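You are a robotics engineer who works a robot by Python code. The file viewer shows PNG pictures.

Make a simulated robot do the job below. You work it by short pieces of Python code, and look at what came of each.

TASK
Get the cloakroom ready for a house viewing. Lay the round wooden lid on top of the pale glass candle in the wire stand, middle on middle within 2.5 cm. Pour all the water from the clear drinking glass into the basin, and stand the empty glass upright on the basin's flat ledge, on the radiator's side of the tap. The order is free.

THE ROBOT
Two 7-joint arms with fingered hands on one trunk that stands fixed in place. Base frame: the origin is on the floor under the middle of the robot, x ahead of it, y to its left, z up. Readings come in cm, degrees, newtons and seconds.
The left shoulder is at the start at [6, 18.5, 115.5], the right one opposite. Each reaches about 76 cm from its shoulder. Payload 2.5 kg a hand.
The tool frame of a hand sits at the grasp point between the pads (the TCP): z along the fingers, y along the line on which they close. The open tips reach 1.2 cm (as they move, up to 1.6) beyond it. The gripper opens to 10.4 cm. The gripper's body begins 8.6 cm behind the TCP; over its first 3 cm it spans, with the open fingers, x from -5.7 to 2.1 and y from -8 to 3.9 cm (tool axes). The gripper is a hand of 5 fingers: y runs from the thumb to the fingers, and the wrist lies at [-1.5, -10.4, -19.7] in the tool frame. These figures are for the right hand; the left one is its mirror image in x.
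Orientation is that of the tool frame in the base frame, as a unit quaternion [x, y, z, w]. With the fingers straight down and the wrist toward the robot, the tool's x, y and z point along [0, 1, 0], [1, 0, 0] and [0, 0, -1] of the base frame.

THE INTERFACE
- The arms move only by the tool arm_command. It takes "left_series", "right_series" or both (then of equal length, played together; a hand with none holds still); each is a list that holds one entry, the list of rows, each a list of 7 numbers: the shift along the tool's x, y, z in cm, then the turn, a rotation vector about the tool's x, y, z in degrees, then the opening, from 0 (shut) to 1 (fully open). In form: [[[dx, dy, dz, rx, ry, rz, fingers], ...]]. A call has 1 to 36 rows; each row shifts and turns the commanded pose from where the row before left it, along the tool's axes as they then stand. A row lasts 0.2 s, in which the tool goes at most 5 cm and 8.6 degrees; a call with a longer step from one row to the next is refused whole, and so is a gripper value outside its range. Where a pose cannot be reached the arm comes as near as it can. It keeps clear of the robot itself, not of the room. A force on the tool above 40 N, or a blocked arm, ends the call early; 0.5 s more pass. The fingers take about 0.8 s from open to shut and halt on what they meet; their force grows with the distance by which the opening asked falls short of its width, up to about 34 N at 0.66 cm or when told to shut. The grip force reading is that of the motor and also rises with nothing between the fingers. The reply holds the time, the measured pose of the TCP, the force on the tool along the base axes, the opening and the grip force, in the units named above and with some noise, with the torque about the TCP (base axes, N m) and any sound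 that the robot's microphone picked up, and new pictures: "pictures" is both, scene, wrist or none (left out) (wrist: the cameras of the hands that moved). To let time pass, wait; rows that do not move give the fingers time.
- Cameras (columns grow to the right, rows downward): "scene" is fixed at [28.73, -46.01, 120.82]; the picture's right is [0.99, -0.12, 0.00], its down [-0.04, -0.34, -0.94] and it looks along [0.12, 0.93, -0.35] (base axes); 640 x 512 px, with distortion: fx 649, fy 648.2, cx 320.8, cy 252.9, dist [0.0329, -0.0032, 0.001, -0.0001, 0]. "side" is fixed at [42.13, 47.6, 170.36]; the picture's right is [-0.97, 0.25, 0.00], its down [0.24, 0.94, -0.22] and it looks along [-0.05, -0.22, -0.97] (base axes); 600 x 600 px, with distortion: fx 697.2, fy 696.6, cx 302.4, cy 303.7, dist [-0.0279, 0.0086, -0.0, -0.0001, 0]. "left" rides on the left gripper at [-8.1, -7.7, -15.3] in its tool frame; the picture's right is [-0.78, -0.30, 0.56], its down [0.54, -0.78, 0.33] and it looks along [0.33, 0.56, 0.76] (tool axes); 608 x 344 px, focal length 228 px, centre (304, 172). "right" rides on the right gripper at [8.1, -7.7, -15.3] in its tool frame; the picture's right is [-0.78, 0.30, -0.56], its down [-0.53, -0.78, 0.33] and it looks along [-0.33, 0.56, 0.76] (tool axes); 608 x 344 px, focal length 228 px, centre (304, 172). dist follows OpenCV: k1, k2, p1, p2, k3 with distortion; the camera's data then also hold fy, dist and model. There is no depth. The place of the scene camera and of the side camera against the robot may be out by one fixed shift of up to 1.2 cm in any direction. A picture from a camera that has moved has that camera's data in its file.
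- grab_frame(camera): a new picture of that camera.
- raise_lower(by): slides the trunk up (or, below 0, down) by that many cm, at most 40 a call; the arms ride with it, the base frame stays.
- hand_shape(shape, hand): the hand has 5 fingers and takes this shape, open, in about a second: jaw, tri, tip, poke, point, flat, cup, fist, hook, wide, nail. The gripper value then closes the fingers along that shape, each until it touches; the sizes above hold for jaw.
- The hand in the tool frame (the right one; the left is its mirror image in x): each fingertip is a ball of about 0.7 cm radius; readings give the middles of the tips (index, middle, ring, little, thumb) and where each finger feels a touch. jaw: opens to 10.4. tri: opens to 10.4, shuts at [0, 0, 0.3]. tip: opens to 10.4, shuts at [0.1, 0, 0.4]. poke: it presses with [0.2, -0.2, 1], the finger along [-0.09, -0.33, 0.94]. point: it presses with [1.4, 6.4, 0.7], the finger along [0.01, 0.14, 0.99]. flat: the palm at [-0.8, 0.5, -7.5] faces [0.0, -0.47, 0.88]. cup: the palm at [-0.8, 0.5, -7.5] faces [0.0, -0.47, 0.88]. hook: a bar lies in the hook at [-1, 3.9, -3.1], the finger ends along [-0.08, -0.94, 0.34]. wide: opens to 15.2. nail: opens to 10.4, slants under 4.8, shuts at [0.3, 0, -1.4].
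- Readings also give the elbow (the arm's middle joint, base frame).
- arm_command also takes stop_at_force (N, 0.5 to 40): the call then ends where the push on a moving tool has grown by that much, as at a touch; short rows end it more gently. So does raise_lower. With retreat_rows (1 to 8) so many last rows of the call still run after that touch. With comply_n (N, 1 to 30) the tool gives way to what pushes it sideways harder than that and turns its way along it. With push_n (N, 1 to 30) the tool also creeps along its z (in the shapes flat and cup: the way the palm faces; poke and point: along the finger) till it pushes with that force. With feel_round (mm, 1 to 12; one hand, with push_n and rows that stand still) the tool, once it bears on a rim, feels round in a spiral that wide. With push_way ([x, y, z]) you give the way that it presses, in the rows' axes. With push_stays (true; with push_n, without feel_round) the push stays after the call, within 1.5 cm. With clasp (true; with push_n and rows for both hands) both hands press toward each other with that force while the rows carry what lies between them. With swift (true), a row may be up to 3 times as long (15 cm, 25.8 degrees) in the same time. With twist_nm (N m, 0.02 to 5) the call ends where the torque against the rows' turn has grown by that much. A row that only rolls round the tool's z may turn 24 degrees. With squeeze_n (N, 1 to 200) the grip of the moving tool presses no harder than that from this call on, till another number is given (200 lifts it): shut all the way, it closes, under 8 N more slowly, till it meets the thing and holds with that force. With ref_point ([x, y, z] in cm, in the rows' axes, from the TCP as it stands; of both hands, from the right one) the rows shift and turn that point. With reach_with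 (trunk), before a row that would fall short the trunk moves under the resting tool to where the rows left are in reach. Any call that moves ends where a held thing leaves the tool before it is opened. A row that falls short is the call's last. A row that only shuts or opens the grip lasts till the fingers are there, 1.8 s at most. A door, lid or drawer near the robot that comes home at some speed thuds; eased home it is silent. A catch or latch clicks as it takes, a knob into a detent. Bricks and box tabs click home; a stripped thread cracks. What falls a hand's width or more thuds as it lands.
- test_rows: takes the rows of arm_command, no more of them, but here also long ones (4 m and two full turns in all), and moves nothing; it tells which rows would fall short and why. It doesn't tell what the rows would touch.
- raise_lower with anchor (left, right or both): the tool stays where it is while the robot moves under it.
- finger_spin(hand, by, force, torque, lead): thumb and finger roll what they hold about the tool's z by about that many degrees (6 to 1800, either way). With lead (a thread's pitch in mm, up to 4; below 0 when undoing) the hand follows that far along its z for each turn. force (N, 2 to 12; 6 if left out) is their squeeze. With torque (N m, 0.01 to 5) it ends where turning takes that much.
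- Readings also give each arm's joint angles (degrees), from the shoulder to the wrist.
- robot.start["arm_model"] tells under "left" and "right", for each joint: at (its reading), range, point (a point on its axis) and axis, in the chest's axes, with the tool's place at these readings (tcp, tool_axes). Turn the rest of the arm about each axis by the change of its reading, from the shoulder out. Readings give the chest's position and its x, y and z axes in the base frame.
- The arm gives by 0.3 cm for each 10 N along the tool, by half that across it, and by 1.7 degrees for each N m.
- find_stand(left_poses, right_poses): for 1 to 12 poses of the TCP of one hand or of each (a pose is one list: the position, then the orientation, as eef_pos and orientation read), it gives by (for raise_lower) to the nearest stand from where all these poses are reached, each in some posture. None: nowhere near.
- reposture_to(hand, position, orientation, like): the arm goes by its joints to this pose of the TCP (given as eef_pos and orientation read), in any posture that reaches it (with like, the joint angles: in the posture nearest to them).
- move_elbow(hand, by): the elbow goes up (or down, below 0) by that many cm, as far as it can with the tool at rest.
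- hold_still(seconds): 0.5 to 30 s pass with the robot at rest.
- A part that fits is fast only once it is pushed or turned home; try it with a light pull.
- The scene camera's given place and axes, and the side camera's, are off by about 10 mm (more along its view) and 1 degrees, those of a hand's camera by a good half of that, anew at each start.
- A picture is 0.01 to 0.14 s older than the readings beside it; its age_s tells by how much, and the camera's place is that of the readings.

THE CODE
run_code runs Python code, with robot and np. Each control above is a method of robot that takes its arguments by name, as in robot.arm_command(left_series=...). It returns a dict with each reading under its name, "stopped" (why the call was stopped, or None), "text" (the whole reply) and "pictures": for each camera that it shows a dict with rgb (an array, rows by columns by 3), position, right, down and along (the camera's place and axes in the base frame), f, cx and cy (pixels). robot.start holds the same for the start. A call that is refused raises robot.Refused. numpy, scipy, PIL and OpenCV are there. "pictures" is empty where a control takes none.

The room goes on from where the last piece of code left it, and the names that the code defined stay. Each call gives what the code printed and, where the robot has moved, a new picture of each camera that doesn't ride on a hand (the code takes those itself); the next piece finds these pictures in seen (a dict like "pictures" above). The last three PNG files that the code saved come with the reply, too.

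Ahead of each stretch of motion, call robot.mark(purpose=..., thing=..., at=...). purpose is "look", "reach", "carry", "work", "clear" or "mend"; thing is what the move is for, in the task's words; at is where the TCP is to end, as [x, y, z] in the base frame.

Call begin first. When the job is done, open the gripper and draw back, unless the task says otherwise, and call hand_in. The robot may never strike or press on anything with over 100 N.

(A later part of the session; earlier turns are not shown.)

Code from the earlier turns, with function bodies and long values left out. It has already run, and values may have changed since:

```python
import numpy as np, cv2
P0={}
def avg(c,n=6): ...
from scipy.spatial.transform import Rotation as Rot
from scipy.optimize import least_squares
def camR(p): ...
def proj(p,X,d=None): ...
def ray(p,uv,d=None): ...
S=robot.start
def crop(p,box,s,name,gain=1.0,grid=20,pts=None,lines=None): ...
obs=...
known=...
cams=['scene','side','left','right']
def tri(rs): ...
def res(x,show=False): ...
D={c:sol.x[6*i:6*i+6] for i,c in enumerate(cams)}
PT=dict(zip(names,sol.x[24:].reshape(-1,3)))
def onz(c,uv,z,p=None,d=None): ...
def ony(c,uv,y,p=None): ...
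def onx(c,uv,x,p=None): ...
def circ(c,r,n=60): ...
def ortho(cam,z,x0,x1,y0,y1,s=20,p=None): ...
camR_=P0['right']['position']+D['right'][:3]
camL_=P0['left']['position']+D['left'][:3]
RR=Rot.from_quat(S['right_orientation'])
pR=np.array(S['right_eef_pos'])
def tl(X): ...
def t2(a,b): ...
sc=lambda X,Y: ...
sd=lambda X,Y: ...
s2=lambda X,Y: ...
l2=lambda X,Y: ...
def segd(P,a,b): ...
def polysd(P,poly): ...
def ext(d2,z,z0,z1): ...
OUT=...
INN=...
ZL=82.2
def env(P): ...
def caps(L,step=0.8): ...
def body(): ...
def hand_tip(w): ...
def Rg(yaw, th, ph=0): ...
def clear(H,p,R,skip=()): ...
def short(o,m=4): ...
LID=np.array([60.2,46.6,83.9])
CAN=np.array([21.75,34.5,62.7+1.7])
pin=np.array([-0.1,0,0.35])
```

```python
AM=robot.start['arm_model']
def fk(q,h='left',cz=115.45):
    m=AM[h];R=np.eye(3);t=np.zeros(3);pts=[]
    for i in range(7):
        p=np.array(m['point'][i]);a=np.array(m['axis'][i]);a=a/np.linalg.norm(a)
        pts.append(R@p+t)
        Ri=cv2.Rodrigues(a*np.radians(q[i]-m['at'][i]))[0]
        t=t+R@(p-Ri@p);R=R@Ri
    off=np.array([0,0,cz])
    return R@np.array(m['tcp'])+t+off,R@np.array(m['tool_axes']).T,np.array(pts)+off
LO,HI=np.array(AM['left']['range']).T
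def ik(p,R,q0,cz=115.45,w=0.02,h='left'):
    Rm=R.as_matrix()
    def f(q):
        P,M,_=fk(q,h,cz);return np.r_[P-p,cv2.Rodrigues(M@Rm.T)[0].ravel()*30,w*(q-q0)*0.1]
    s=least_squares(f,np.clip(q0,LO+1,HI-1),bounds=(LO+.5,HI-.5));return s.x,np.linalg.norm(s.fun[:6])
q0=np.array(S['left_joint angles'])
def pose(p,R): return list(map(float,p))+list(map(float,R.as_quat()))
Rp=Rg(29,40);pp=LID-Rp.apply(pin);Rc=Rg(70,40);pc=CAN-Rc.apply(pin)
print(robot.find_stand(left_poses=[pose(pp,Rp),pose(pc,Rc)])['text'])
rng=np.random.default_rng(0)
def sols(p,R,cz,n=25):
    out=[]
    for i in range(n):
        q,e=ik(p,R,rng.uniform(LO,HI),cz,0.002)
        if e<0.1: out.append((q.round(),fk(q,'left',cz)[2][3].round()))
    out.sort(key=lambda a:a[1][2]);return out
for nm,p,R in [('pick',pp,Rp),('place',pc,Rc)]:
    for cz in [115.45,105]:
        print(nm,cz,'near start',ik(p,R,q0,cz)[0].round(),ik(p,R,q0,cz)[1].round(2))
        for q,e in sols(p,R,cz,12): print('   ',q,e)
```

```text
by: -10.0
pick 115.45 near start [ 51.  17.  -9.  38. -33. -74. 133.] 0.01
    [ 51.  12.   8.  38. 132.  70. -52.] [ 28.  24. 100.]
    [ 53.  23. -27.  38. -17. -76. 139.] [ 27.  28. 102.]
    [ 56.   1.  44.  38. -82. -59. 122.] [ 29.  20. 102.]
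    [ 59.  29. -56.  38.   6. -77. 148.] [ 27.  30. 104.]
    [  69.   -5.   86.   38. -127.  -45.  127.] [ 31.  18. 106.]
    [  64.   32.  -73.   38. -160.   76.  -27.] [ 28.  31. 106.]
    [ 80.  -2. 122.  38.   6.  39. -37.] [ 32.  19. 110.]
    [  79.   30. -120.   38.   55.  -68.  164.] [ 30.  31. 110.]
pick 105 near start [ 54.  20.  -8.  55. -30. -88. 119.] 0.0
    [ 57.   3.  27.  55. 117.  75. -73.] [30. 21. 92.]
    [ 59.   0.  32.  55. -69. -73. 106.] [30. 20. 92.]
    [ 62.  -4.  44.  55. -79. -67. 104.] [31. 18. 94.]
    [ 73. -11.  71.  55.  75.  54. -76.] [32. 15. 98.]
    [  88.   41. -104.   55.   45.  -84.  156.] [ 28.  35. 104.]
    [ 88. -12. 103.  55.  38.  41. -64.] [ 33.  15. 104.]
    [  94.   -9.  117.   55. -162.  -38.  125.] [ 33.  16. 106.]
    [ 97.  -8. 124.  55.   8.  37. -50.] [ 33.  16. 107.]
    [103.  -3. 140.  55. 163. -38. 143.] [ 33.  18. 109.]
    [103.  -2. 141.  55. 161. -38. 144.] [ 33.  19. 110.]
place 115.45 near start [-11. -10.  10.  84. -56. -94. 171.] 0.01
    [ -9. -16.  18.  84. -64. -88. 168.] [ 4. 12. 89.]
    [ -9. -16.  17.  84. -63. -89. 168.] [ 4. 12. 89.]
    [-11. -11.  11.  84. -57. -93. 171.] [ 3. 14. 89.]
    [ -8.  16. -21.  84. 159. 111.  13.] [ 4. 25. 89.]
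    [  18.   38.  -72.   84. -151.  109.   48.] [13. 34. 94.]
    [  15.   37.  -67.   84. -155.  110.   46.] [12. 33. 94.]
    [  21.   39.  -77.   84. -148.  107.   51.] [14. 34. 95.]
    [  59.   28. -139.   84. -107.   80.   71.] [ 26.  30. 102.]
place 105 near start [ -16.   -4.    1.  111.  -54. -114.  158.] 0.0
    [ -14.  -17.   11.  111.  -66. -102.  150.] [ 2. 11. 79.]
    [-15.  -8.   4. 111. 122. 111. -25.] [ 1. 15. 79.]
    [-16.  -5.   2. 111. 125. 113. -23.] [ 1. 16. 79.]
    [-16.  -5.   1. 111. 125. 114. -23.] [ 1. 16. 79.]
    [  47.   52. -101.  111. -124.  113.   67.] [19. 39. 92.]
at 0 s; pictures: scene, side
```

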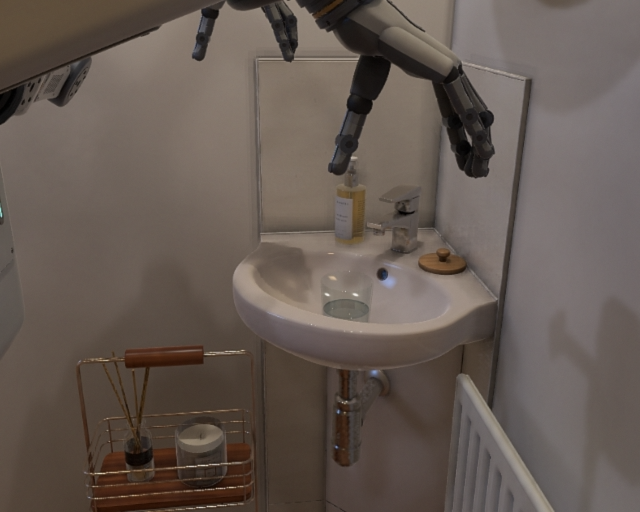

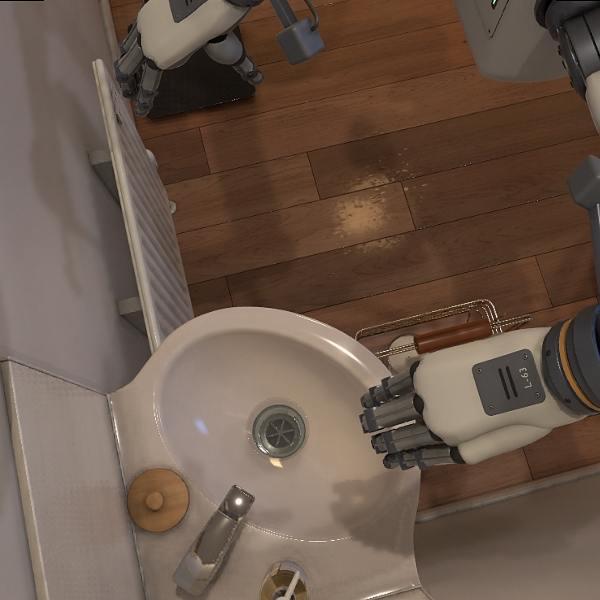

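```python
def margin(q): return np.minimum(q-LO,HI-q).min()
def best(p,R,cz,n=14,br=-1):
    out=[]
    for i in range(n):
        qq=rng.uniform(LO,HI); qq[5]=br*abs(qq[5])
        q,e=ik(p,R,qq,cz,0.002)
        el=fk(q,'left',cz)[2][3]
        if e<0.1 and q[5]*br>0 and (el[1]>20 or el[0]>20): out.append((margin(q).round(),q.round(),el.round()))
    out.sort(key=lambda a:-a[0]);return out[:1]
for yaw in [45,55,65,-70,-80,-90,-100,-110]:
    R=Rg(yaw,40);p=CAN-R.apply(pin)
    print(yaw,short(clear(hand_tip(2),p,R)))
    for cz in [120,113,106]:
        print('    ',cz,best(p,R,cz))
```

```text
45 handle:1.4(palm) basket:3.2(curl) reeds:0.6(palm)
     120 [(np.float64(10.0), array([  45.,   27., -137.,   79.,   46.,  -83., -113.]), array([ 23.,  29., 102.]))]
     113 [(np.float64(10.0), array([  33.,   46., -106.,  101.,   26., -105., -126.]), array([16., 37., 96.]))]
     106 [(np.float64(13.0), array([ -31.,   11.,  -10.,  119.,  -46., -102.,  158.]), array([-6., 23., 82.]))]
55 handle:1.8(palm) basket:2.9(curl) reeds:1.6(palm)
     120 [(np.float64(24.0), array([  34.,   33., -111.,   76.,   39.,  -91., -122.]), array([ 19.,  32., 100.]))]
     113 [(np.float64(4.0), array([  61.,   31., -143.,   98.,   59.,  -86., -105.]), array([ 26.,  31., 100.]))]
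     106 [(np.float64(1.0), array([ -23.,   14.,  -13.,  115.,  -40., -114.,  166.]), array([-3., 25., 81.]))]
65 handle:2.3(palm) basket:2.6(curl) reeds:2.4(idx)
     120 [(np.float64(18.0), array([  46.,   26., -129.,   71.,   62.,  -81., -115.]), array([ 23.,  29., 102.]))]
     113 [(np.float64(20.0), array([  51.,   39., -121.,   93.,   56.,  -95., -112.]), array([22., 34., 98.]))]
     106 [(np.float64(16.0), array([  66.,   44., -129.,  111.,   63.,  -99., -106.]), array([24., 36., 97.]))]
-70 basin:2.7(idx) handle:2.0(palm) basket:2.5(curl) reeds:0.9(thenar)
     120 [(np.float64(41.0), array([-25.,  19.,  34.,  56., 105., -56., -62.]), array([-3., 28., 96.]))]
     113 [(np.float64(42.0), array([  -5.,   76.,  -82.,   81., -110.,  -48., -130.]), array([  6.,  44., 105.]))]
     106 [(np.float64(31.0), array([  29.,   92., -116.,   99., -106.,  -47., -134.]), array([  6.,  46., 105.]))]
-80 basin:2.3(idx) handle:2.7(thenar) basket:2.5(curl) reeds:1.9(thenar)
     120 [(np.float64(41.0), array([-15.,  18.,  46.,  48.,  86., -71., -67.]), array([ 1., 28., 95.]))]
     113 [(np.float64(37.0), array([  -3.,   76.,  -80.,   75., -127.,  -47., -120.]), array([  6.,  44., 105.]))]
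     106 [(np.float64(42.0), array([  12.,   91.,  -96.,   93., -122.,  -46., -124.]), array([  6.,  46., 105.]))]
-90 basin:1.6(palm) handle:2.5(idx) basket:2.5(curl) reeds:2.9(thenar)
     120 [(np.float64(30.0), array([  18.,   53., -117.,   38., -122.,  -64., -111.]), array([ 10.,  39., 103.]))]
     113 [(np.float64(33.0), array([-33.,  33.,  26.,  69., 109., -64., -56.]), array([-4., 34., 93.]))]
     106 [(np.float64(25.0), array([  38.,   90., -116.,   88., -139.,  -46., -113.]), array([  6.,  46., 104.]))]
-100 basin:0.6(palm) handle:2.0(idx) basket:2.6(curl) reeds:3.9(thenar)
     120 [(np.float64(22.0), array([  2.,  28.,  54.,  24.,  62., -85., -84.]), array([ 8., 32., 97.]))]
     113 [(np.float64(38.0), array([-24.,  32.,  29.,  63.,  99., -77., -60.]), array([-1., 34., 92.]))]
     106 [(np.float64(30.0), array([-29.,  28.,  42.,  82.,  93., -85., -46.]), array([-4., 32., 85.]))]
-110 basin:-0.1(palm) handle:1.7(idx) basket:2.8(curl)
     120 []
     113 [(np.float64(21.0), array([-19.,  58., -17.,  56., 143., -63., -77.]), array([ 3., 41., 98.]))]
     106 [(np.float64(34.0), array([-32.,  42.,  29.,  77., 106., -80., -53.]), array([-3., 37., 89.]))]
at 0 s; pictures: none, as the robot has not moved
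```

```python
from scipy.interpolate import PchipInterpolator, CubicSpline
from scipy.spatial.transform import RotationSpline, Slerp
CMD={'p':np.array(S['left_eef_pos'],float),'R':Rot.from_quat(S['left_orientation']),'g':1.0}
def dense(wps,n=400):
    # wps: list of (p,R,g); smooth path through them
    L=[0]
    for a,b in zip(wps,wps[1:]):
        L.append(L[-1]+max(np.linalg.norm(np.array(b[0])-a[0])/4.5,np.degrees((a[1].inv()*b[1]).magnitude())/8,1e-3))
    t=np.linspace(0,L[-1],n)
    P=PchipInterpolator(L,np.array([w[0] for w in wps],float))(t)
    R=Slerp(L,Rot.concatenate([w[1] for w in wps]))(t)
    G=np.interp(t,L,[w[2] for w in wps])
    return P,R,G
def sample(P,R,G,vmax=4.0,wmax=7.5,ease=(2,3),nmin=1):
    ds=np.maximum(np.linalg.norm(np.diff(P,axis=0),axis=1)/vmax,np.degrees((R[:-1].inv()*R[1:]).magnitude())/wmax)+1e-9
    s=np.r_[0,np.cumsum(ds)]
    for n in range(nmin,200):
        w=np.array([min(1,(i+1)/(ease[0]+1),(n-i)/(ease[1]+1)) for i in range(n)])
        if w.sum()>=s[-1]: break
    u=np.cumsum(w)/w.sum()*s[-1];u[-1]=s[-1]
    k=np.interp(u,s,np.arange(len(s)))
    sl=Slerp(np.arange(len(s)),R)
    return [(np.array([np.interp(x,np.arange(len(s)),P[:,j]) for j in range(3)]),sl(x),float(np.interp(x,np.arange(len(s)),G))) for x in k]
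def path(wps,start=None,**kw):
    st=start or (CMD['p'],CMD['R'],CMD['g'])
    return sample(*dense([st]+list(wps)),**kw)
def rows(ps,start=None):
    p,R=(start or (CMD['p'],CMD['R']))[:2];out=[]
    for p2,R2,g in ps:
        out.append([float(x) for x in np.r_[R.inv().apply(p2-p),np.degrees((R.inv()*R2).as_rotvec()),np.clip(g,0,1)]]);p,R=p2,R2
    return out
def pclear(ps,H):
    o={}
    for i,(p,R,g) in enumerate(ps):
        for k,v in clear(H(g) if callable(H) else H,p,R).items():
            if k not in o or v[0]<o[k][0]: o[k]=(v[0],f'{v[1]}@{i}')
    return short(o,5)
def brief(r):
    for k in ['stopped','clock','left_eef_pos','left_orientation','left_force','left_torque','left_gripper_width','left_grip_force','left_fingertips','left_joint angles','left_elbow','chest position']:
        print(k,r.get(k))
    print([l for l in r['text'].split('\n') if not l.startswith(('left_','right_','chest','clock','trunk'))], [l for l in r['text'].split('\n') if 'touch' in l])
def go(ps,**kw):
    global last
    r=robot.arm_command(left_series=[rows(ps)],**kw);last=r
    if r['stopped']:
        CMD['p']=np.array(r['left_eef_pos']);CMD['R']=Rot.from_quat(r['left_orientation'])
    else: CMD['p'],CMD['R']=ps[-1][0].copy(),ps[-1][1]
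    CMD['g']=ps[-1][2]
    print('err',(np.array(r['left_eef_pos'])-ps[-1][0]).round(2),np.degrees((Rot.from_quat(r['left_orientation'])*ps[-1][1].inv()).as_rotvec()).round(1))
    brief(r);return r
Rp=Rg(29,40);pp=LID-Rp.apply(pin)
pre=pp+np.array([-1.2,-1.2,4.5])
ps1=path([(pre,Rp,0.42)])
print(len(ps1),pclear(ps1,lambda g:hand_tip(10.4*g)))
print(robot.test_rows(left_series=[rows(ps1)])['text'])
Rc=Rg(-84,40);pc=CAN-Rc.apply(pin)
car=[(pp,Rp,0.4),(pre,Rp,0),(np.array([42,42,95]),Rg(-15,40),0),(np.array([19,46,90]),Rg(-75,40),0),(np.array([19.5,45,67]),Rc,0),(pc+[0,0,1.5],Rc,0),(pc,Rc,0)]
print(robot.test_rows(left_series=[rows([ps1[5],ps1[10],ps1[-1]]+car)])['text'])
```

```text
19 wall:2.7(cam@18) tap:0.2(idxtip@13)
left hand would fall short: row 16, 17, 18, 19 (row 16: joint 1, 7 at its end (1 is at the shoulder); short by 0.9 cm and 3.0 degrees; another posture of the arm reaches the last pose; with reach_with the robot looks for a place from which the rows are in reach)
left fingertips at the last pose, as now bent (base frame): [[56.5, 50.6, 88.6], [55.3, 50.1, 87.5], [53.9, 49.4, 86.7], [52.0, 48.0, 87.2], [61.7, 40.1, 88.3]]
left hand would fall short: row 3, 4, 5, 6 (row 3: joint 1, 7 at its end (1 is at the shoulder); short by 4.4 cm and 14.0 degrees; another posture of the arm reaches the last pose; with reach_with the robot looks for a place from which the rows are in reach)
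left fingertips at the last pose, as now bent (base frame): [[27.5, 34.7, 64.7], [27.5, 35.9, 63.5], [27.4, 37.5, 62.7], [26.9, 39.8, 63.2], [15.8, 34.0, 64.4]]
at 0 s; pictures: scene, side
```

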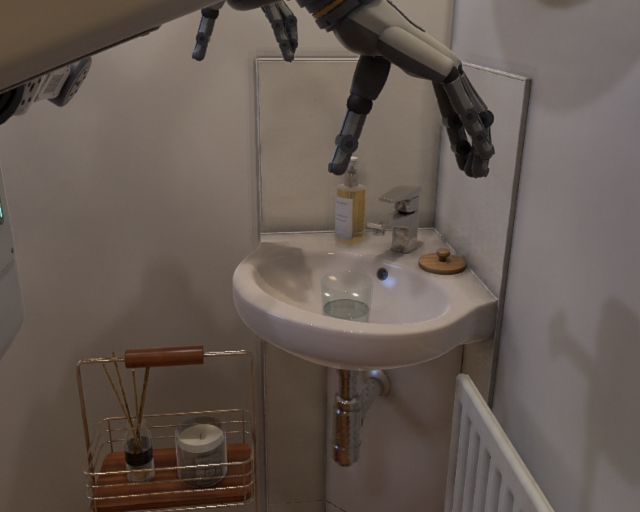

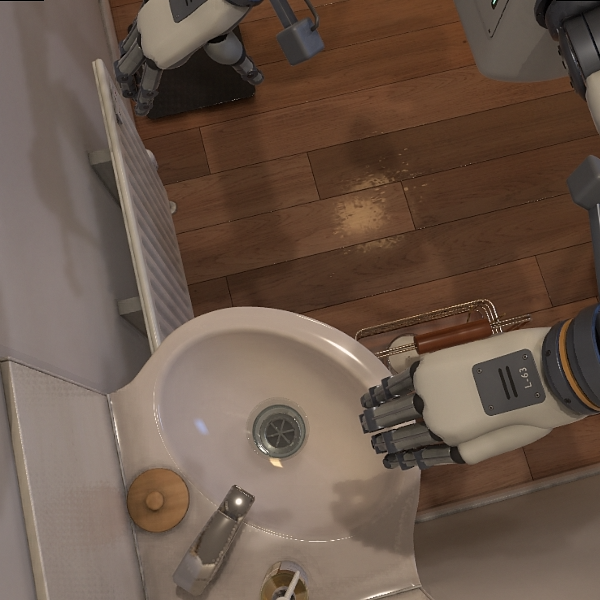

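```python
def simq(ps,q,cz=115.45,show=True,sub=1):
    out=[]
    for p,R,g in ps:
        q,e=ik(p,R,q,cz,0.05);out.append(q)
        if show: print(p.round(1),q.round(),round(e,1),fk(q,'left',cz)[2][3].round())
    return out
_=simq(ps1,q0)
def tr(ps,start=None):
    t=robot.test_rows(left_series=[rows(ps,start)])['text'];return t.split('left fingertips')[0].strip()
for mid,Rm in [((42,42,97),Rg(-30,20)),((38,40,95),Rg(-60,30)),((40,38,98),Rg(-20,10)),((36,42,95),Rg(-70,40)),((45,40,96),Rg(-40,40)),((35,38,98),Rg(-80,10))]:
    ps=path([(np.array(mid,float),Rm,0.6),(np.array([55,41,92.]),Rg(18,40),.42),(pre,Rp,0.42)])
    print(mid,len(ps),pclear(ps,lambda g:hand_tip(10.4*g)),tr(ps))
```

```text
[ 30.5  44.  114.3] [ -31.   79.   85.  106.   89. -107.    7.] 0.0 [  5.  45. 113.]
[ 31.6  44.  113.2] [ -31.   77.   83.  108.   86. -103.   11.] 0.0 [  4.  45. 112.]
[ 33.4  44.1 111.6] [-33.  75.  80. 112.  82. -97.  19.] 0.0 [  4.  45. 111.]
[ 35.1  44.2 110. ] [-35.  74.  77. 115.  76. -92.  27.] 0.0 [  3.  45. 110.]
[ 36.9  44.3 108.5] [-36.  73.  73. 117.  70. -87.  37.] 0.0 [  3.  45. 110.]
[ 38.6  44.4 106.9] [-38.  73.  68. 119.  64. -83.  48.] 0.0 [  3.  45. 110.]
[ 40.4  44.4 105.3] [-40.  75.  63. 120.  57. -79.  60.] 0.0 [  3.  45. 111.]
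[ 42.1  44.5 103.7] [-41.  78.  58. 120.  50. -77.  73.] 0.0 [  4.  45. 112.]
[ 43.9  44.6 102.1] [-44.  82.  53. 119.  44. -75.  88.] 0.0 [  6.  45. 113.]
[ 45.6  44.7 100.5] [-47.  89.  49. 117.  39. -74. 103.] 0.0 [  8.  46. 115.]
[47.4 44.7 98.9] [-52.  96.  46. 113.  37. -74. 119.] 0.0 [ 10.  45. 117.]
[49.1 44.8 97.3] [-58. 104.  46. 109.  37. -75. 132.] 0.0 [ 14.  44. 118.]
[50.9 44.9 95.8] [-65. 112.  47. 103.  38. -76. 144.] 0.0 [ 17.  43. 119.]
[52.6 45.  94.2] [-65. 121.  41.  96.  44. -74. 156.] 0.0 [ 20.  41. 120.]
[54.4 45.1 92.6] [-65. 133.  31.  87.  54. -69. 167.] 0.0 [ 24.  37. 122.]
[56.1 45.1 91. ] [-65. 146.  18.  76.  71. -60. 171.] 1.3 [ 28.  33. 123.]
[57.4 45.2 89.8] [-65. 146.  19.  74.  76. -59. 171.] 3.3 [ 28.  33. 123.]
[58.3 45.2 89. ] [-65. 146.  19.  73.  78. -59. 171.] 4.7 [ 28.  33. 123.]
[58.7 45.3 88.6] [-65. 146.  19.  72.  80. -59. 171.] 5.5 [ 28.  33. 123.]
(42, 42, 97) 20 wall:2.7(cam@19) tap:1.8(idx@19) left hand would fall short: row 17, 18, 19 (row 17: joint 1, 7 at its end (1 is at the shoulder); short by 2.6 cm and 8.0 degrees; another posture of the arm reaches the last pose; with reach_with the robot looks for a place from which the rows are in reach)
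(38, 40, 95) 21 wall:2.7(cam@20) tap:1.8(idx@20) every row is in reach
(40, 38, 98) 21 wall:2.7(cam@20) tap:1.8(idx@20) left hand would fall short: row 18, 19, 20 (row 18: joint 1, 7 at its end (1 is at the shoulder); short by 2.9 cm and 7.0 degrees; another posture of the arm reaches the last pose; with reach_with the robot looks for a place from which the rows are in reach)
(36, 42, 95) 23 wall:2.7(cam@22) tap:1.8(idx@22) every row is in reach
(45, 40, 96) 21 wall:2.7(cam@20) tap:1.8(idx@20) every row is in reach
(35, 38, 98) 23 wall:2.7(cam@22) tap:1.8(idx@22) left hand would fall short: row 19, 20, 21, 22 (row 19: joint 1, 7 at its end (1 is at the shoulder); short by 0.8 cm and 3.0 degrees; another posture of the arm reaches the last pose; with reach_with the robot looks for a place from which the rows are in reach)
at 0 s; pictures: scene, side
```

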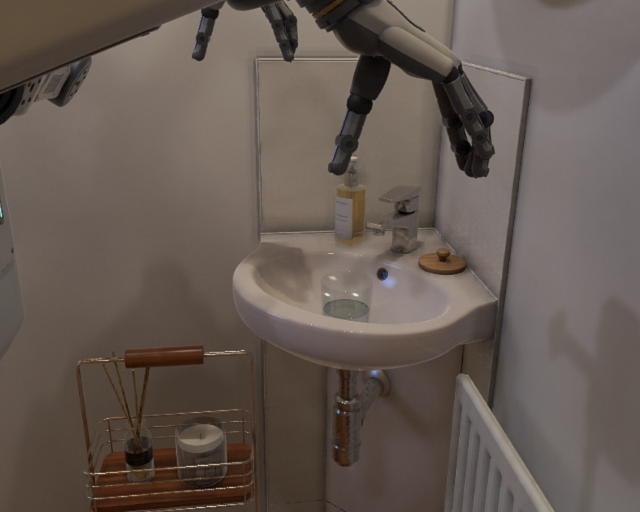

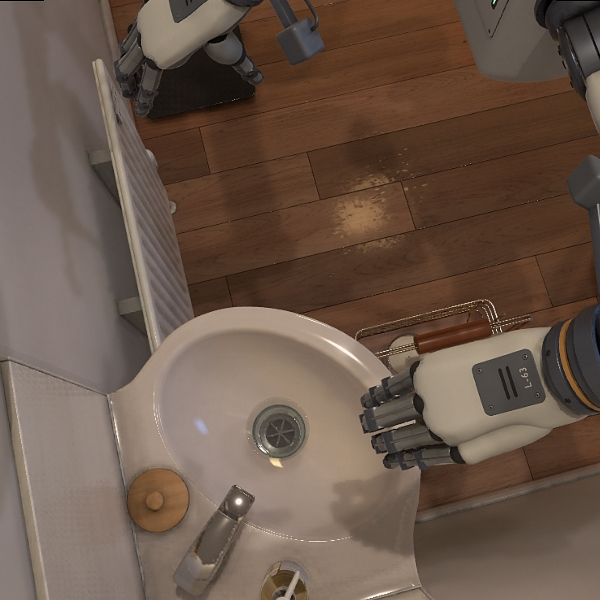

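```python
wp1=[(np.array([38,41,96.]),Rg(-60,32),0.6),(np.array([55,41,92.]),Rg(18,40),.42),(pre,Rp,0.42)]
print(tr(wp1+car))
robot.mark(purpose='reach',thing='round wooden lid',at=[float(x) for x in pp.round(1)])
r=robot.hand_shape(shape='tip',hand='left');brief(r)
A={c:avg(c,4) for c in ['scene','side','left']}
crop(A['scene'],(180,0,320,80),8,'a.png',1.8,10)
crop(A['left'],(150,90,400,330),4,'b.png',1.6,10)
crop(A['side'],(345,330,545,490),5,'c.png',1.5,10)
```

```text
every row is in reach
stopped None
clock 0.9
left_eef_pos [29.88, 43.97, 114.81]
left_orientation [0.707, 0.707, 0.001, -0.001]
left_force [-0.9, -0.2, 0.8]
left_torque [0.0, 0.01, 0.02]
left_gripper_width 10.31
left_grip_force 0.1
left_fingertips [[-0.14, 5.73, 0.34], [0.9, -0.38, -4.23], [2.49, -0.78, -4.9], [3.68, -0.89, -5.52], [0.01, -5.84, 0.17]]
left_joint angles [-29.7, 79.6, 85.3, 104.7, 90.6, -108.7, 4.5]
left_elbow [4.74, 45.49, 113.14]
chest position [-0.01, -0.01, 115.45]
[] []
at 1 s; pictures: scene, side, a.png, b.png, c.png
```

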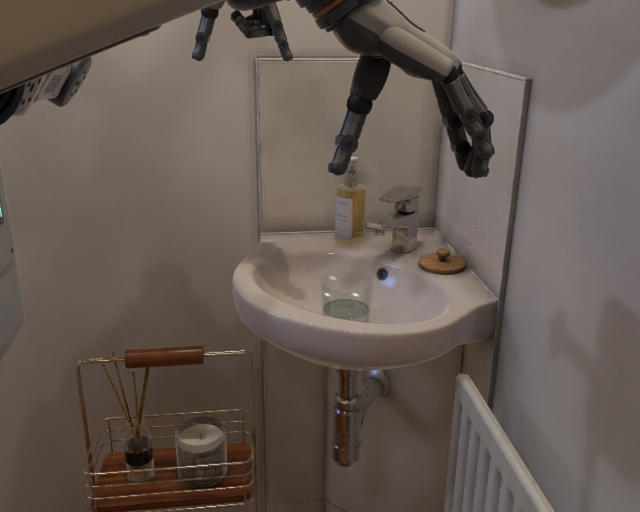

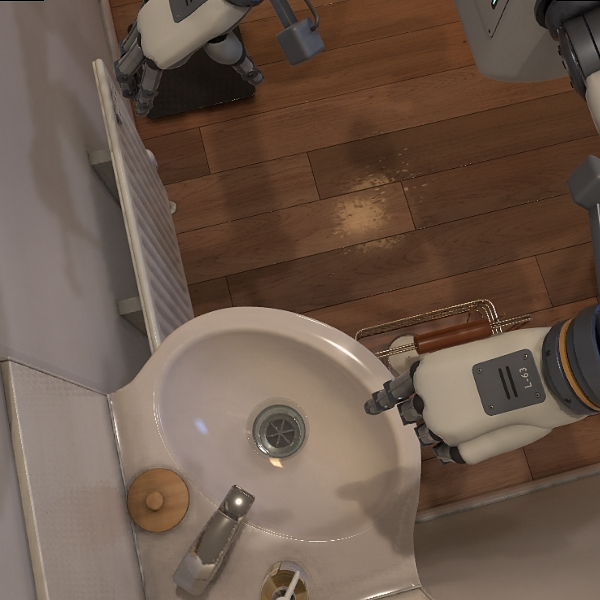

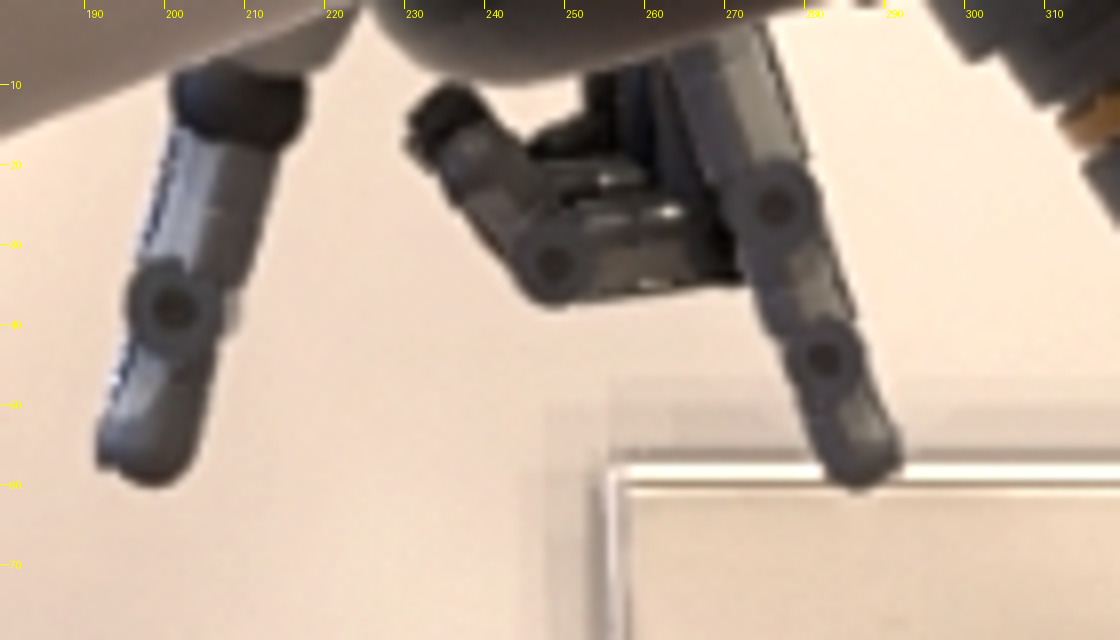

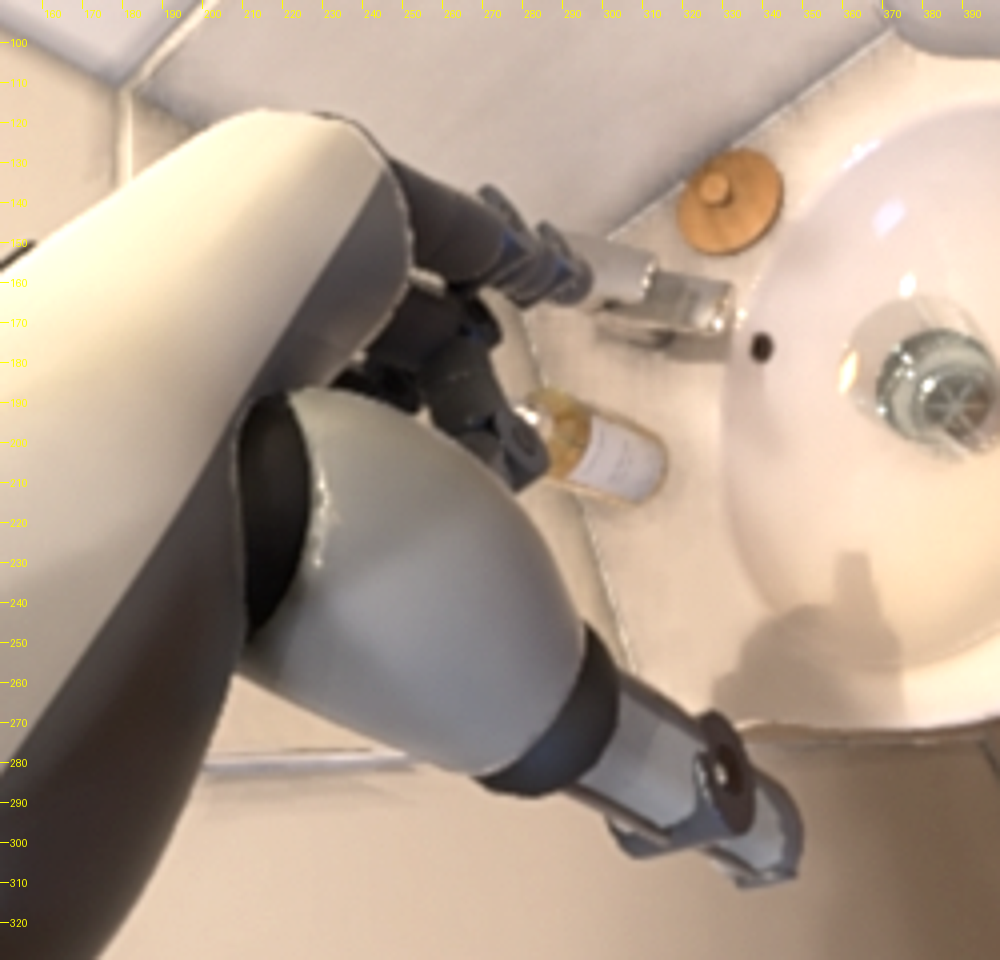

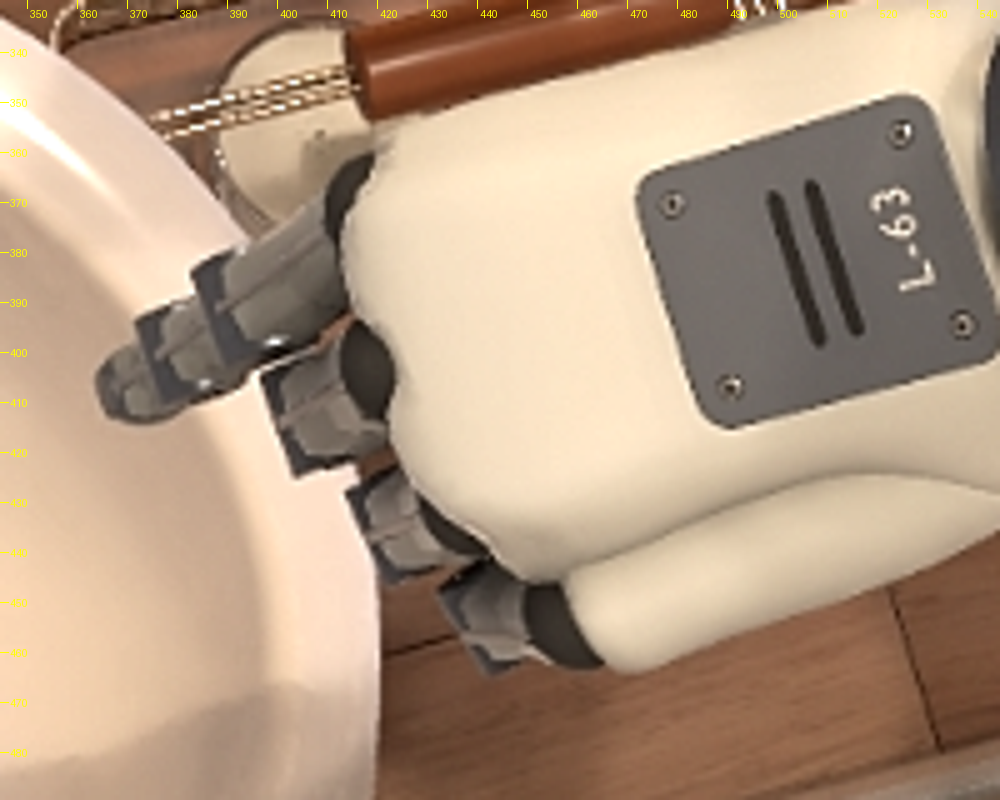

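```python
TH=43
Rp=Rg(32,TH);pp=LID-Rp.apply(pin);pre=pp+np.array([-1.2,-1.0,3.5])
print(short(clear(hand_tip(4),pp,Rp)))
wp1=[(np.array([38,41,96.]),Rg(-60,32),0.6),(np.array([54.5,41.5,91.]),Rg(18,TH),.40),(pre,Rp,0.40)]
ps=path(wp1);print(len(ps),pclear(ps,lambda g:hand_tip(10.4*g)));t=tr(ps);print(t)
if t.startswith('every'):
    r=go(ps)
    A={c:avg(c,4) for c in ['scene','side','left']}
    crop(A['left'],(200,90,440,330),5,'a.png',1.4,10)
    crop(A['scene'],(360,175,510,310),7,'b.png',1.7,10)
    crop(A['side'],(60,380,300,600),5,'c.png',1.4)
```

```text
wall:1.8(cam) basin:1.0(idxtip) tap:1.7(palm)
21 wall:3.0(cam@20) basin:4.5(idxtip@20) tap:1.6(idx@20)
every row is in reach
err [ 0.03 -0.14  0.02] [-0.2  0.2 -0.1]
stopped None
clock 5.5
left_eef_pos [58.77, 45.29, 87.61]
left_orientation [-0.256, 0.895, 0.1, 0.35]
left_force [0.2, 0.1, -0.4]
left_torque [0.0, 0.0, 0.01]
left_gripper_width 4.23
left_grip_force 0.0
left_fingertips [[-0.06, 2.81, 0.41], [0.82, -0.49, -4.7], [2.45, -0.68, -5.47], [3.59, -0.84, -6.16], [0.01, -2.89, 0.3]]
left_joint angles [47.6, 22.2, -19.0, 52.9, -24.2, -86.4, 136.1]
left_elbow [25.91, 27.87, 99.69]
chest position [-0.01, -0.01, 115.41]
["left joints allow a turn about the tool's z of: [240.0, -50.0]"] []
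at 6 s; pictures: scene, side, a.png, b.png, c.png
```

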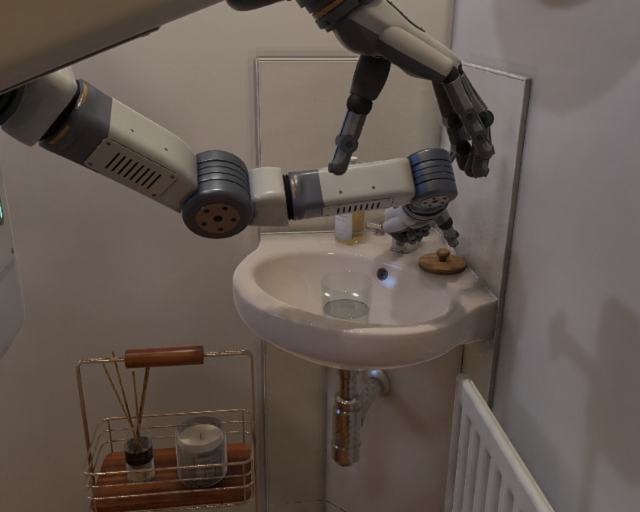

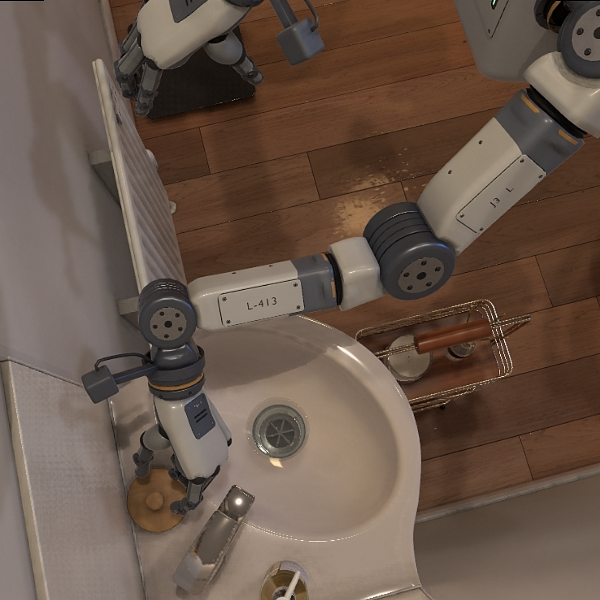

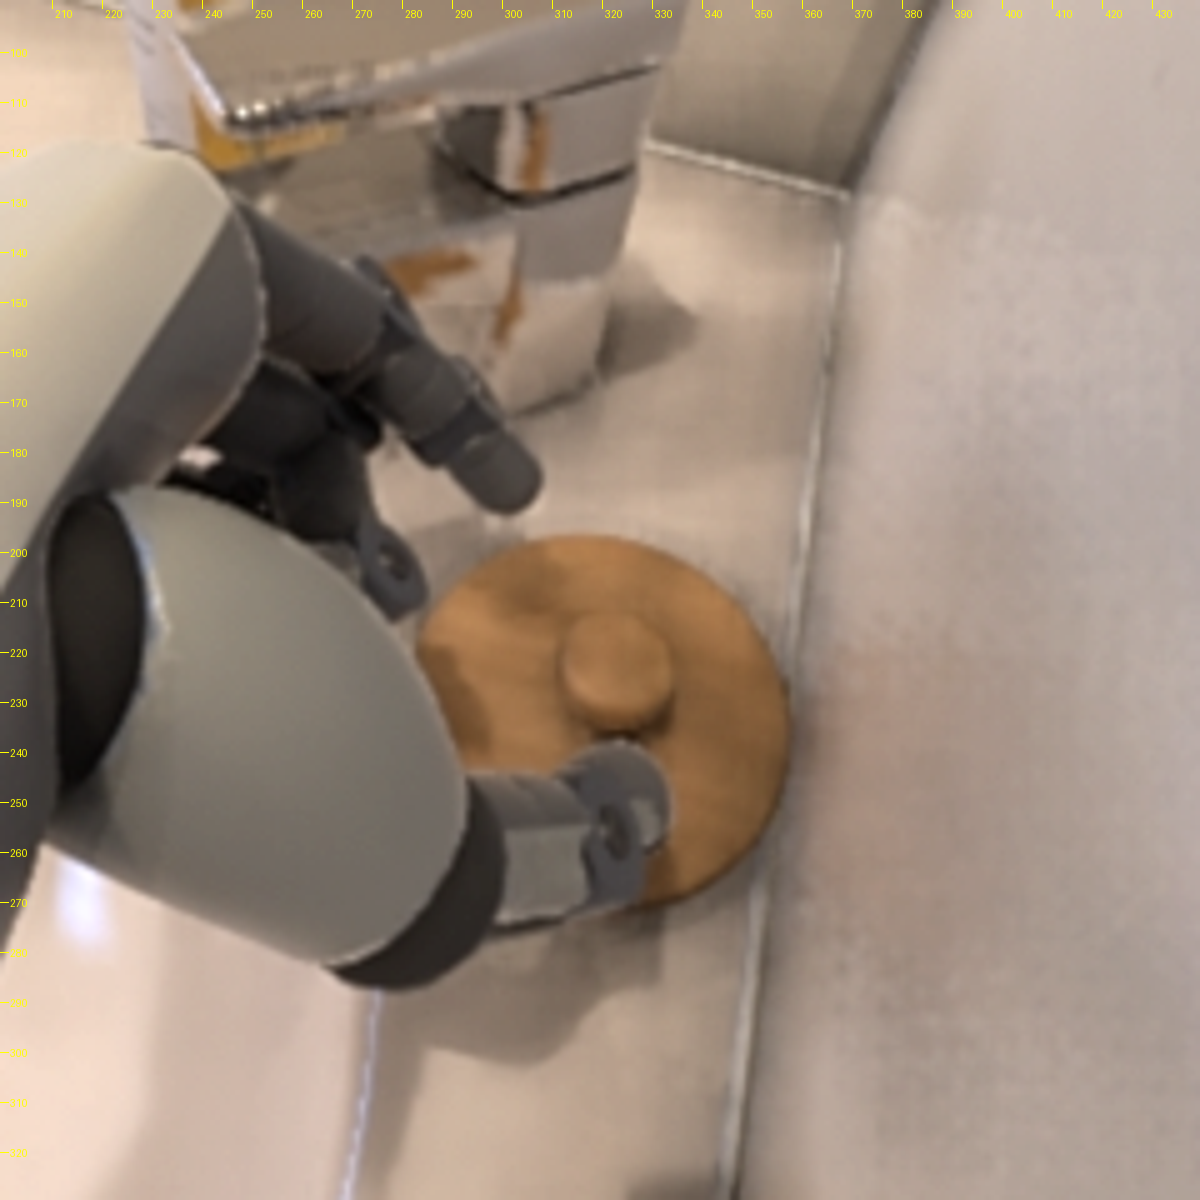

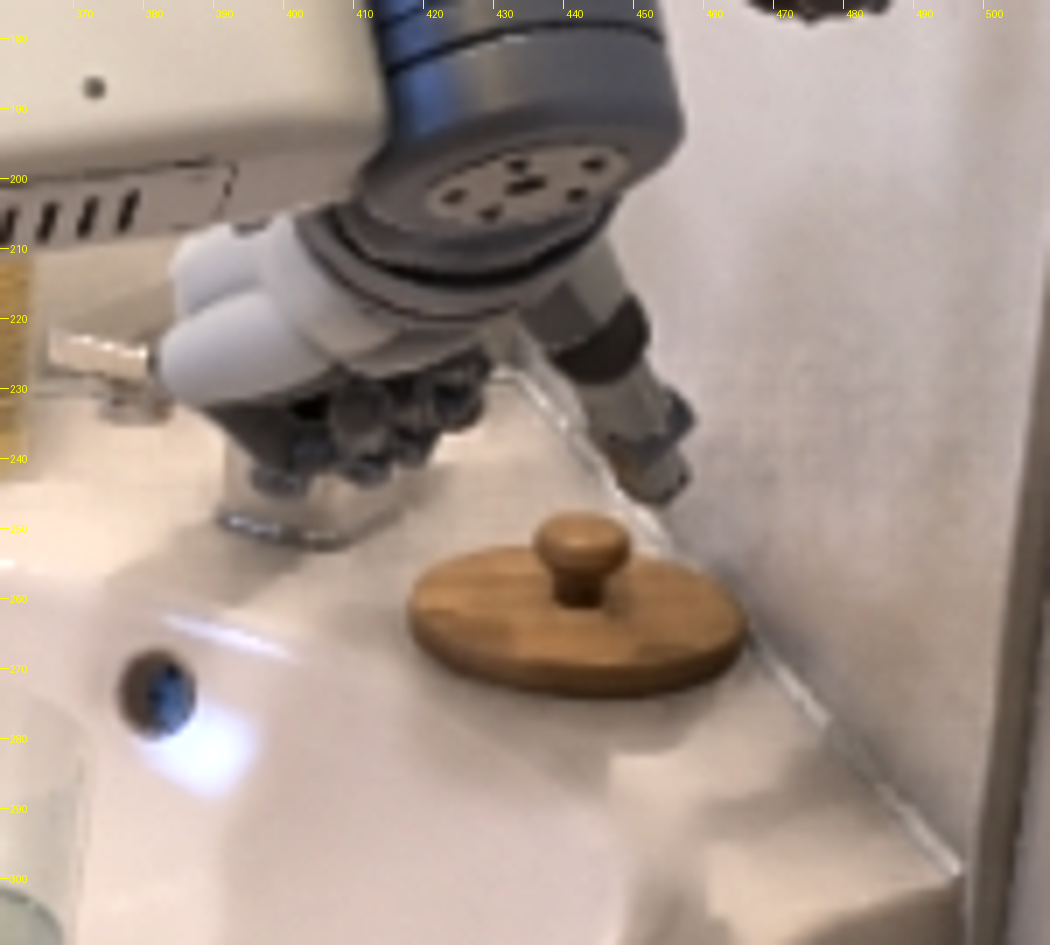

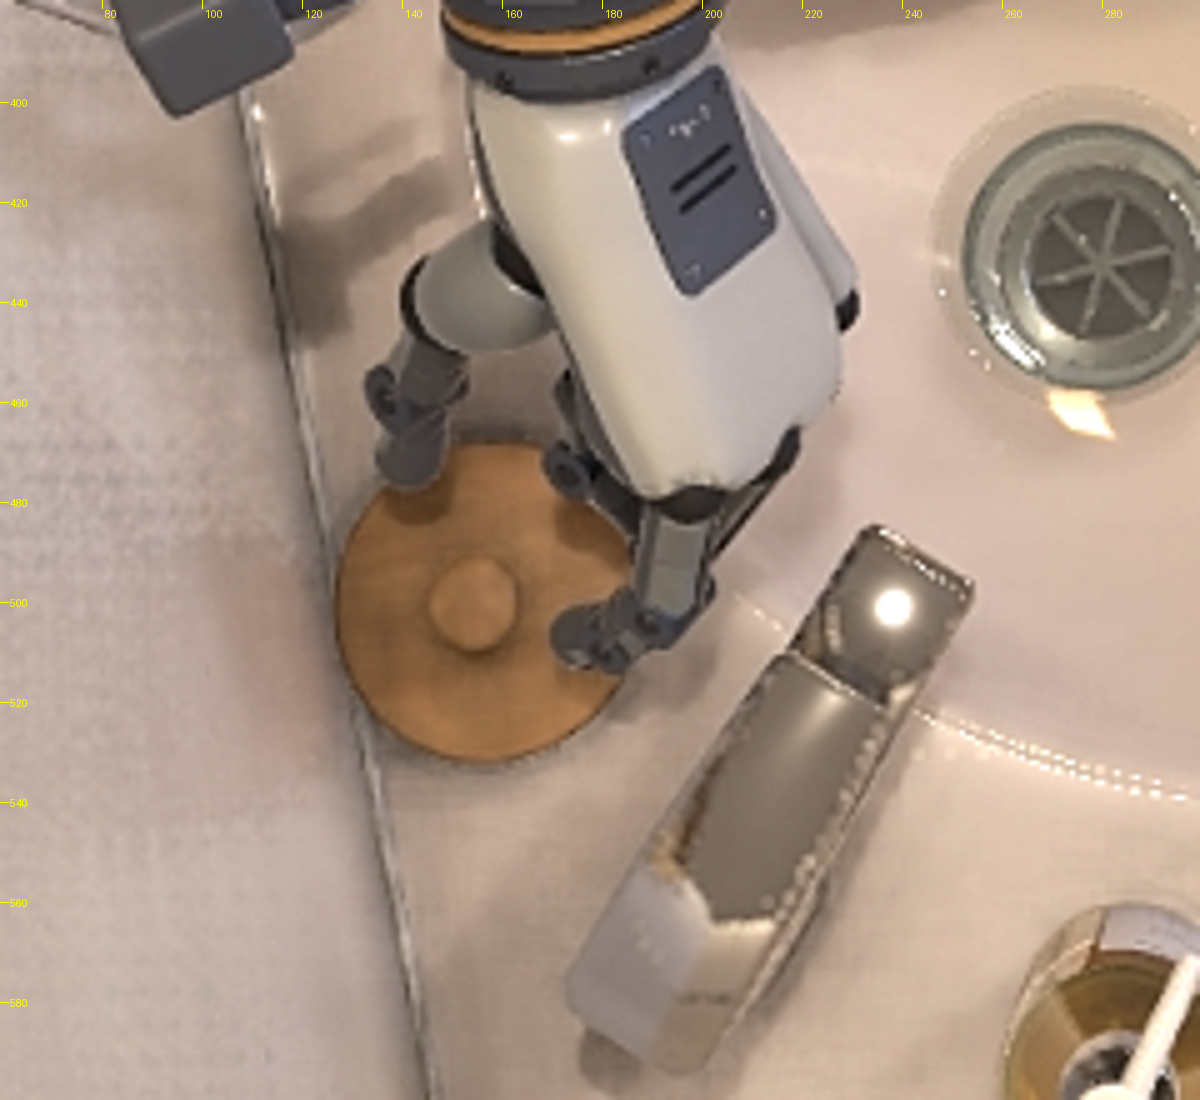

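```python
P1=dict(A);r1=last
def tipsw(r): return np.array(r['left_eef_pos'])+Rot.from_quat(r['left_orientation']).apply(r['left_fingertips'])
T1=tipsw(r1)
# views: name -> (picture, camera, tool rotation or None)
V={'scene':(P0['scene'],'scene',None),'side':(P0['side'],'side',None),'left':(P0['left'],'left',Rot.from_quat(S['left_orientation'])),'right':(P0['right'],'right',Rot.from_quat(S['right_orientation'])),
   'l1':(P1['left'],'left',Rot.from_quat(r1['left_orientation']))}
def dv(v,Dc):
    p,c,R=V[v];d=Dc[c]
    return d if R is None else np.r_[R.apply(d[:3]),R.apply(d[3:])]
px=lambda b,s,X,Y:(b[0]+X/s-.5,b[1]+Y/s-.5)
obs['knobc']={'scene':px((360,175),8,665,622),'l1':px((200,90),5,616,670),'side':(154.2,500.3),'left':(328.5,136.6),'right':(46.6,28)}
obs['corner']={'scene':(433.9,228),'l1':px((200,90),5,850,197)}
obs['tapbase']={'scene':px((360,175),8,457,578),'l1':px((200,90),5,600,378)}
obs['leverR']={'scene':px((360,175),8,262,203),'l1':px((200,90),5,228,120),'side':px((100,380),5,590,650)}
known2=[('l1',T1[0],px((200,90),5,503,478)),('l1',T1[4],px((200,90),5,620,788)),('side',T1[4],px((60,380),5,411,457)),('side',T1[0],px((60,380),5,582,637)),('scene',T1[4],px((360,175),7,655,472))]
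def BA(show=True):
    global D,PT,DT
    names=list(obs)
    X0=np.array([tri([ray(V[c][0],uv) for c,uv in obs[n].items()]) for n in names])
    def res(x,show=False):
        Dc={c:x[6*i:6*i+6] for i,c in enumerate(cams)}; X=x[24:].reshape(-1,3); r=[]
        dd={v:dv(v,Dc) for v in V}
        for n,Xn in zip(names,X):
            for c,uv in obs[n].items():
                e=proj(V[c][0],Xn,dd[c])[0]-uv; r+=list(e/((0.7 if c in cams else 1.2) if n!='radtop' else 2))
                if show and abs(e).max()>0.8: print(n,c,e.round(1))
        for k,(c,Xn,uv) in enumerate(known+known2):
            e=proj(V[c][0],Xn,dd[c])[0]-uv; r+=list(e/((1.5 if k<len(known) else 0.8) if c in('scene','side') else 2.5))
            if show and (k>=len(known) or abs(e).max()>1.5): print('tip',c,e.round(1))
        for c in cams:
            s=(1.0,1.0) if c in('scene','side') else (0.6,0.6)
            r+=list(Dc[c][:3]/s[0])+list(Dc[c][3:]/s[1])
        return np.array(r)
    sol=least_squares(res,np.r_[np.zeros(24),X0.ravel()],loss='soft_l1');res(sol.x,show)
    DT={c:sol.x[6*i:6*i+6] for i,c in enumerate(cams)}
    D={v:dv(v,DT) for v in V};PT=dict(zip(names,sol.x[24:].reshape(-1,3)))
    for c in cams: print(c,DT[c].round(2))
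    for n in names: print(n,PT[n].round(2))
BA()
crop(P1['left'],(0,0,608,344),2,'a.png',1.3,20,None,[proj(P1['left'],circ(PT['lid'],3.8),D['l1']),proj(P1['left'],circ(PT['knobc'],1.07),D['l1']),proj(P1['left'],circ(PT['rim'],3.97),D['l1'])])
crop(P1['side'],(350,280,540,420),6,'b.png',1.4,10,None,[proj(P1['side'],circ(PT['crim'],3.7),D['side'])])
```

```text
hR left [ 0.2 -0.8]
radtop scene [ 1.2 -0.4]
radtop right [-1.   1.6]
tip side [1.8 0.4]
tip left [ 0.4 -2.2]
tip left [-0.6 -1.7]
tip left [-3.4 -8.4]
tip right [-0.7 -3.4]
tip l1 [1.9 2.2]
tip l1 [-0.2  5.5]
tip side [-0.2 -0.3]
tip side [-1.4 -0.2]
tip scene [-0.4  0.4]
scene [ 0.64 -0.96 -0.2  -0.5  -0.41  0.33]
side [ 0.03 -0.51  0.38 -0.32  0.08  0.17]
left [ 0.6   0.38  0.56 -0.25  0.13 -0.21]
right [-0.11  0.66 -0.82 -0.14  0.42 -0.25]
knob [60.25 46.54 84.71]
lid [60.24 46.64 82.86]
ovf [51.28 49.7  79.79]
rim [44.05 41.72 82.23]
water [44.06 41.81 77.57]
drain [44.05 41.84 73.36]
ledgeend [63.87 32.38 82.64]
hR [22.74 34.78 74.86]
hL [12.12 34.77 74.91]
wick [21.68 34.58 61.4 ]
crim [21.65 34.41 62.53]
radtop [58.32 27.91 73.49]
knobc [60.27 46.57 84.45]
corner [63.89 64.02 82.56]
tapbase [58.38 55.18 82.25]
leverR [52.22 49.22 92.47]
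at 6 s; pictures: a.png, b.png
```

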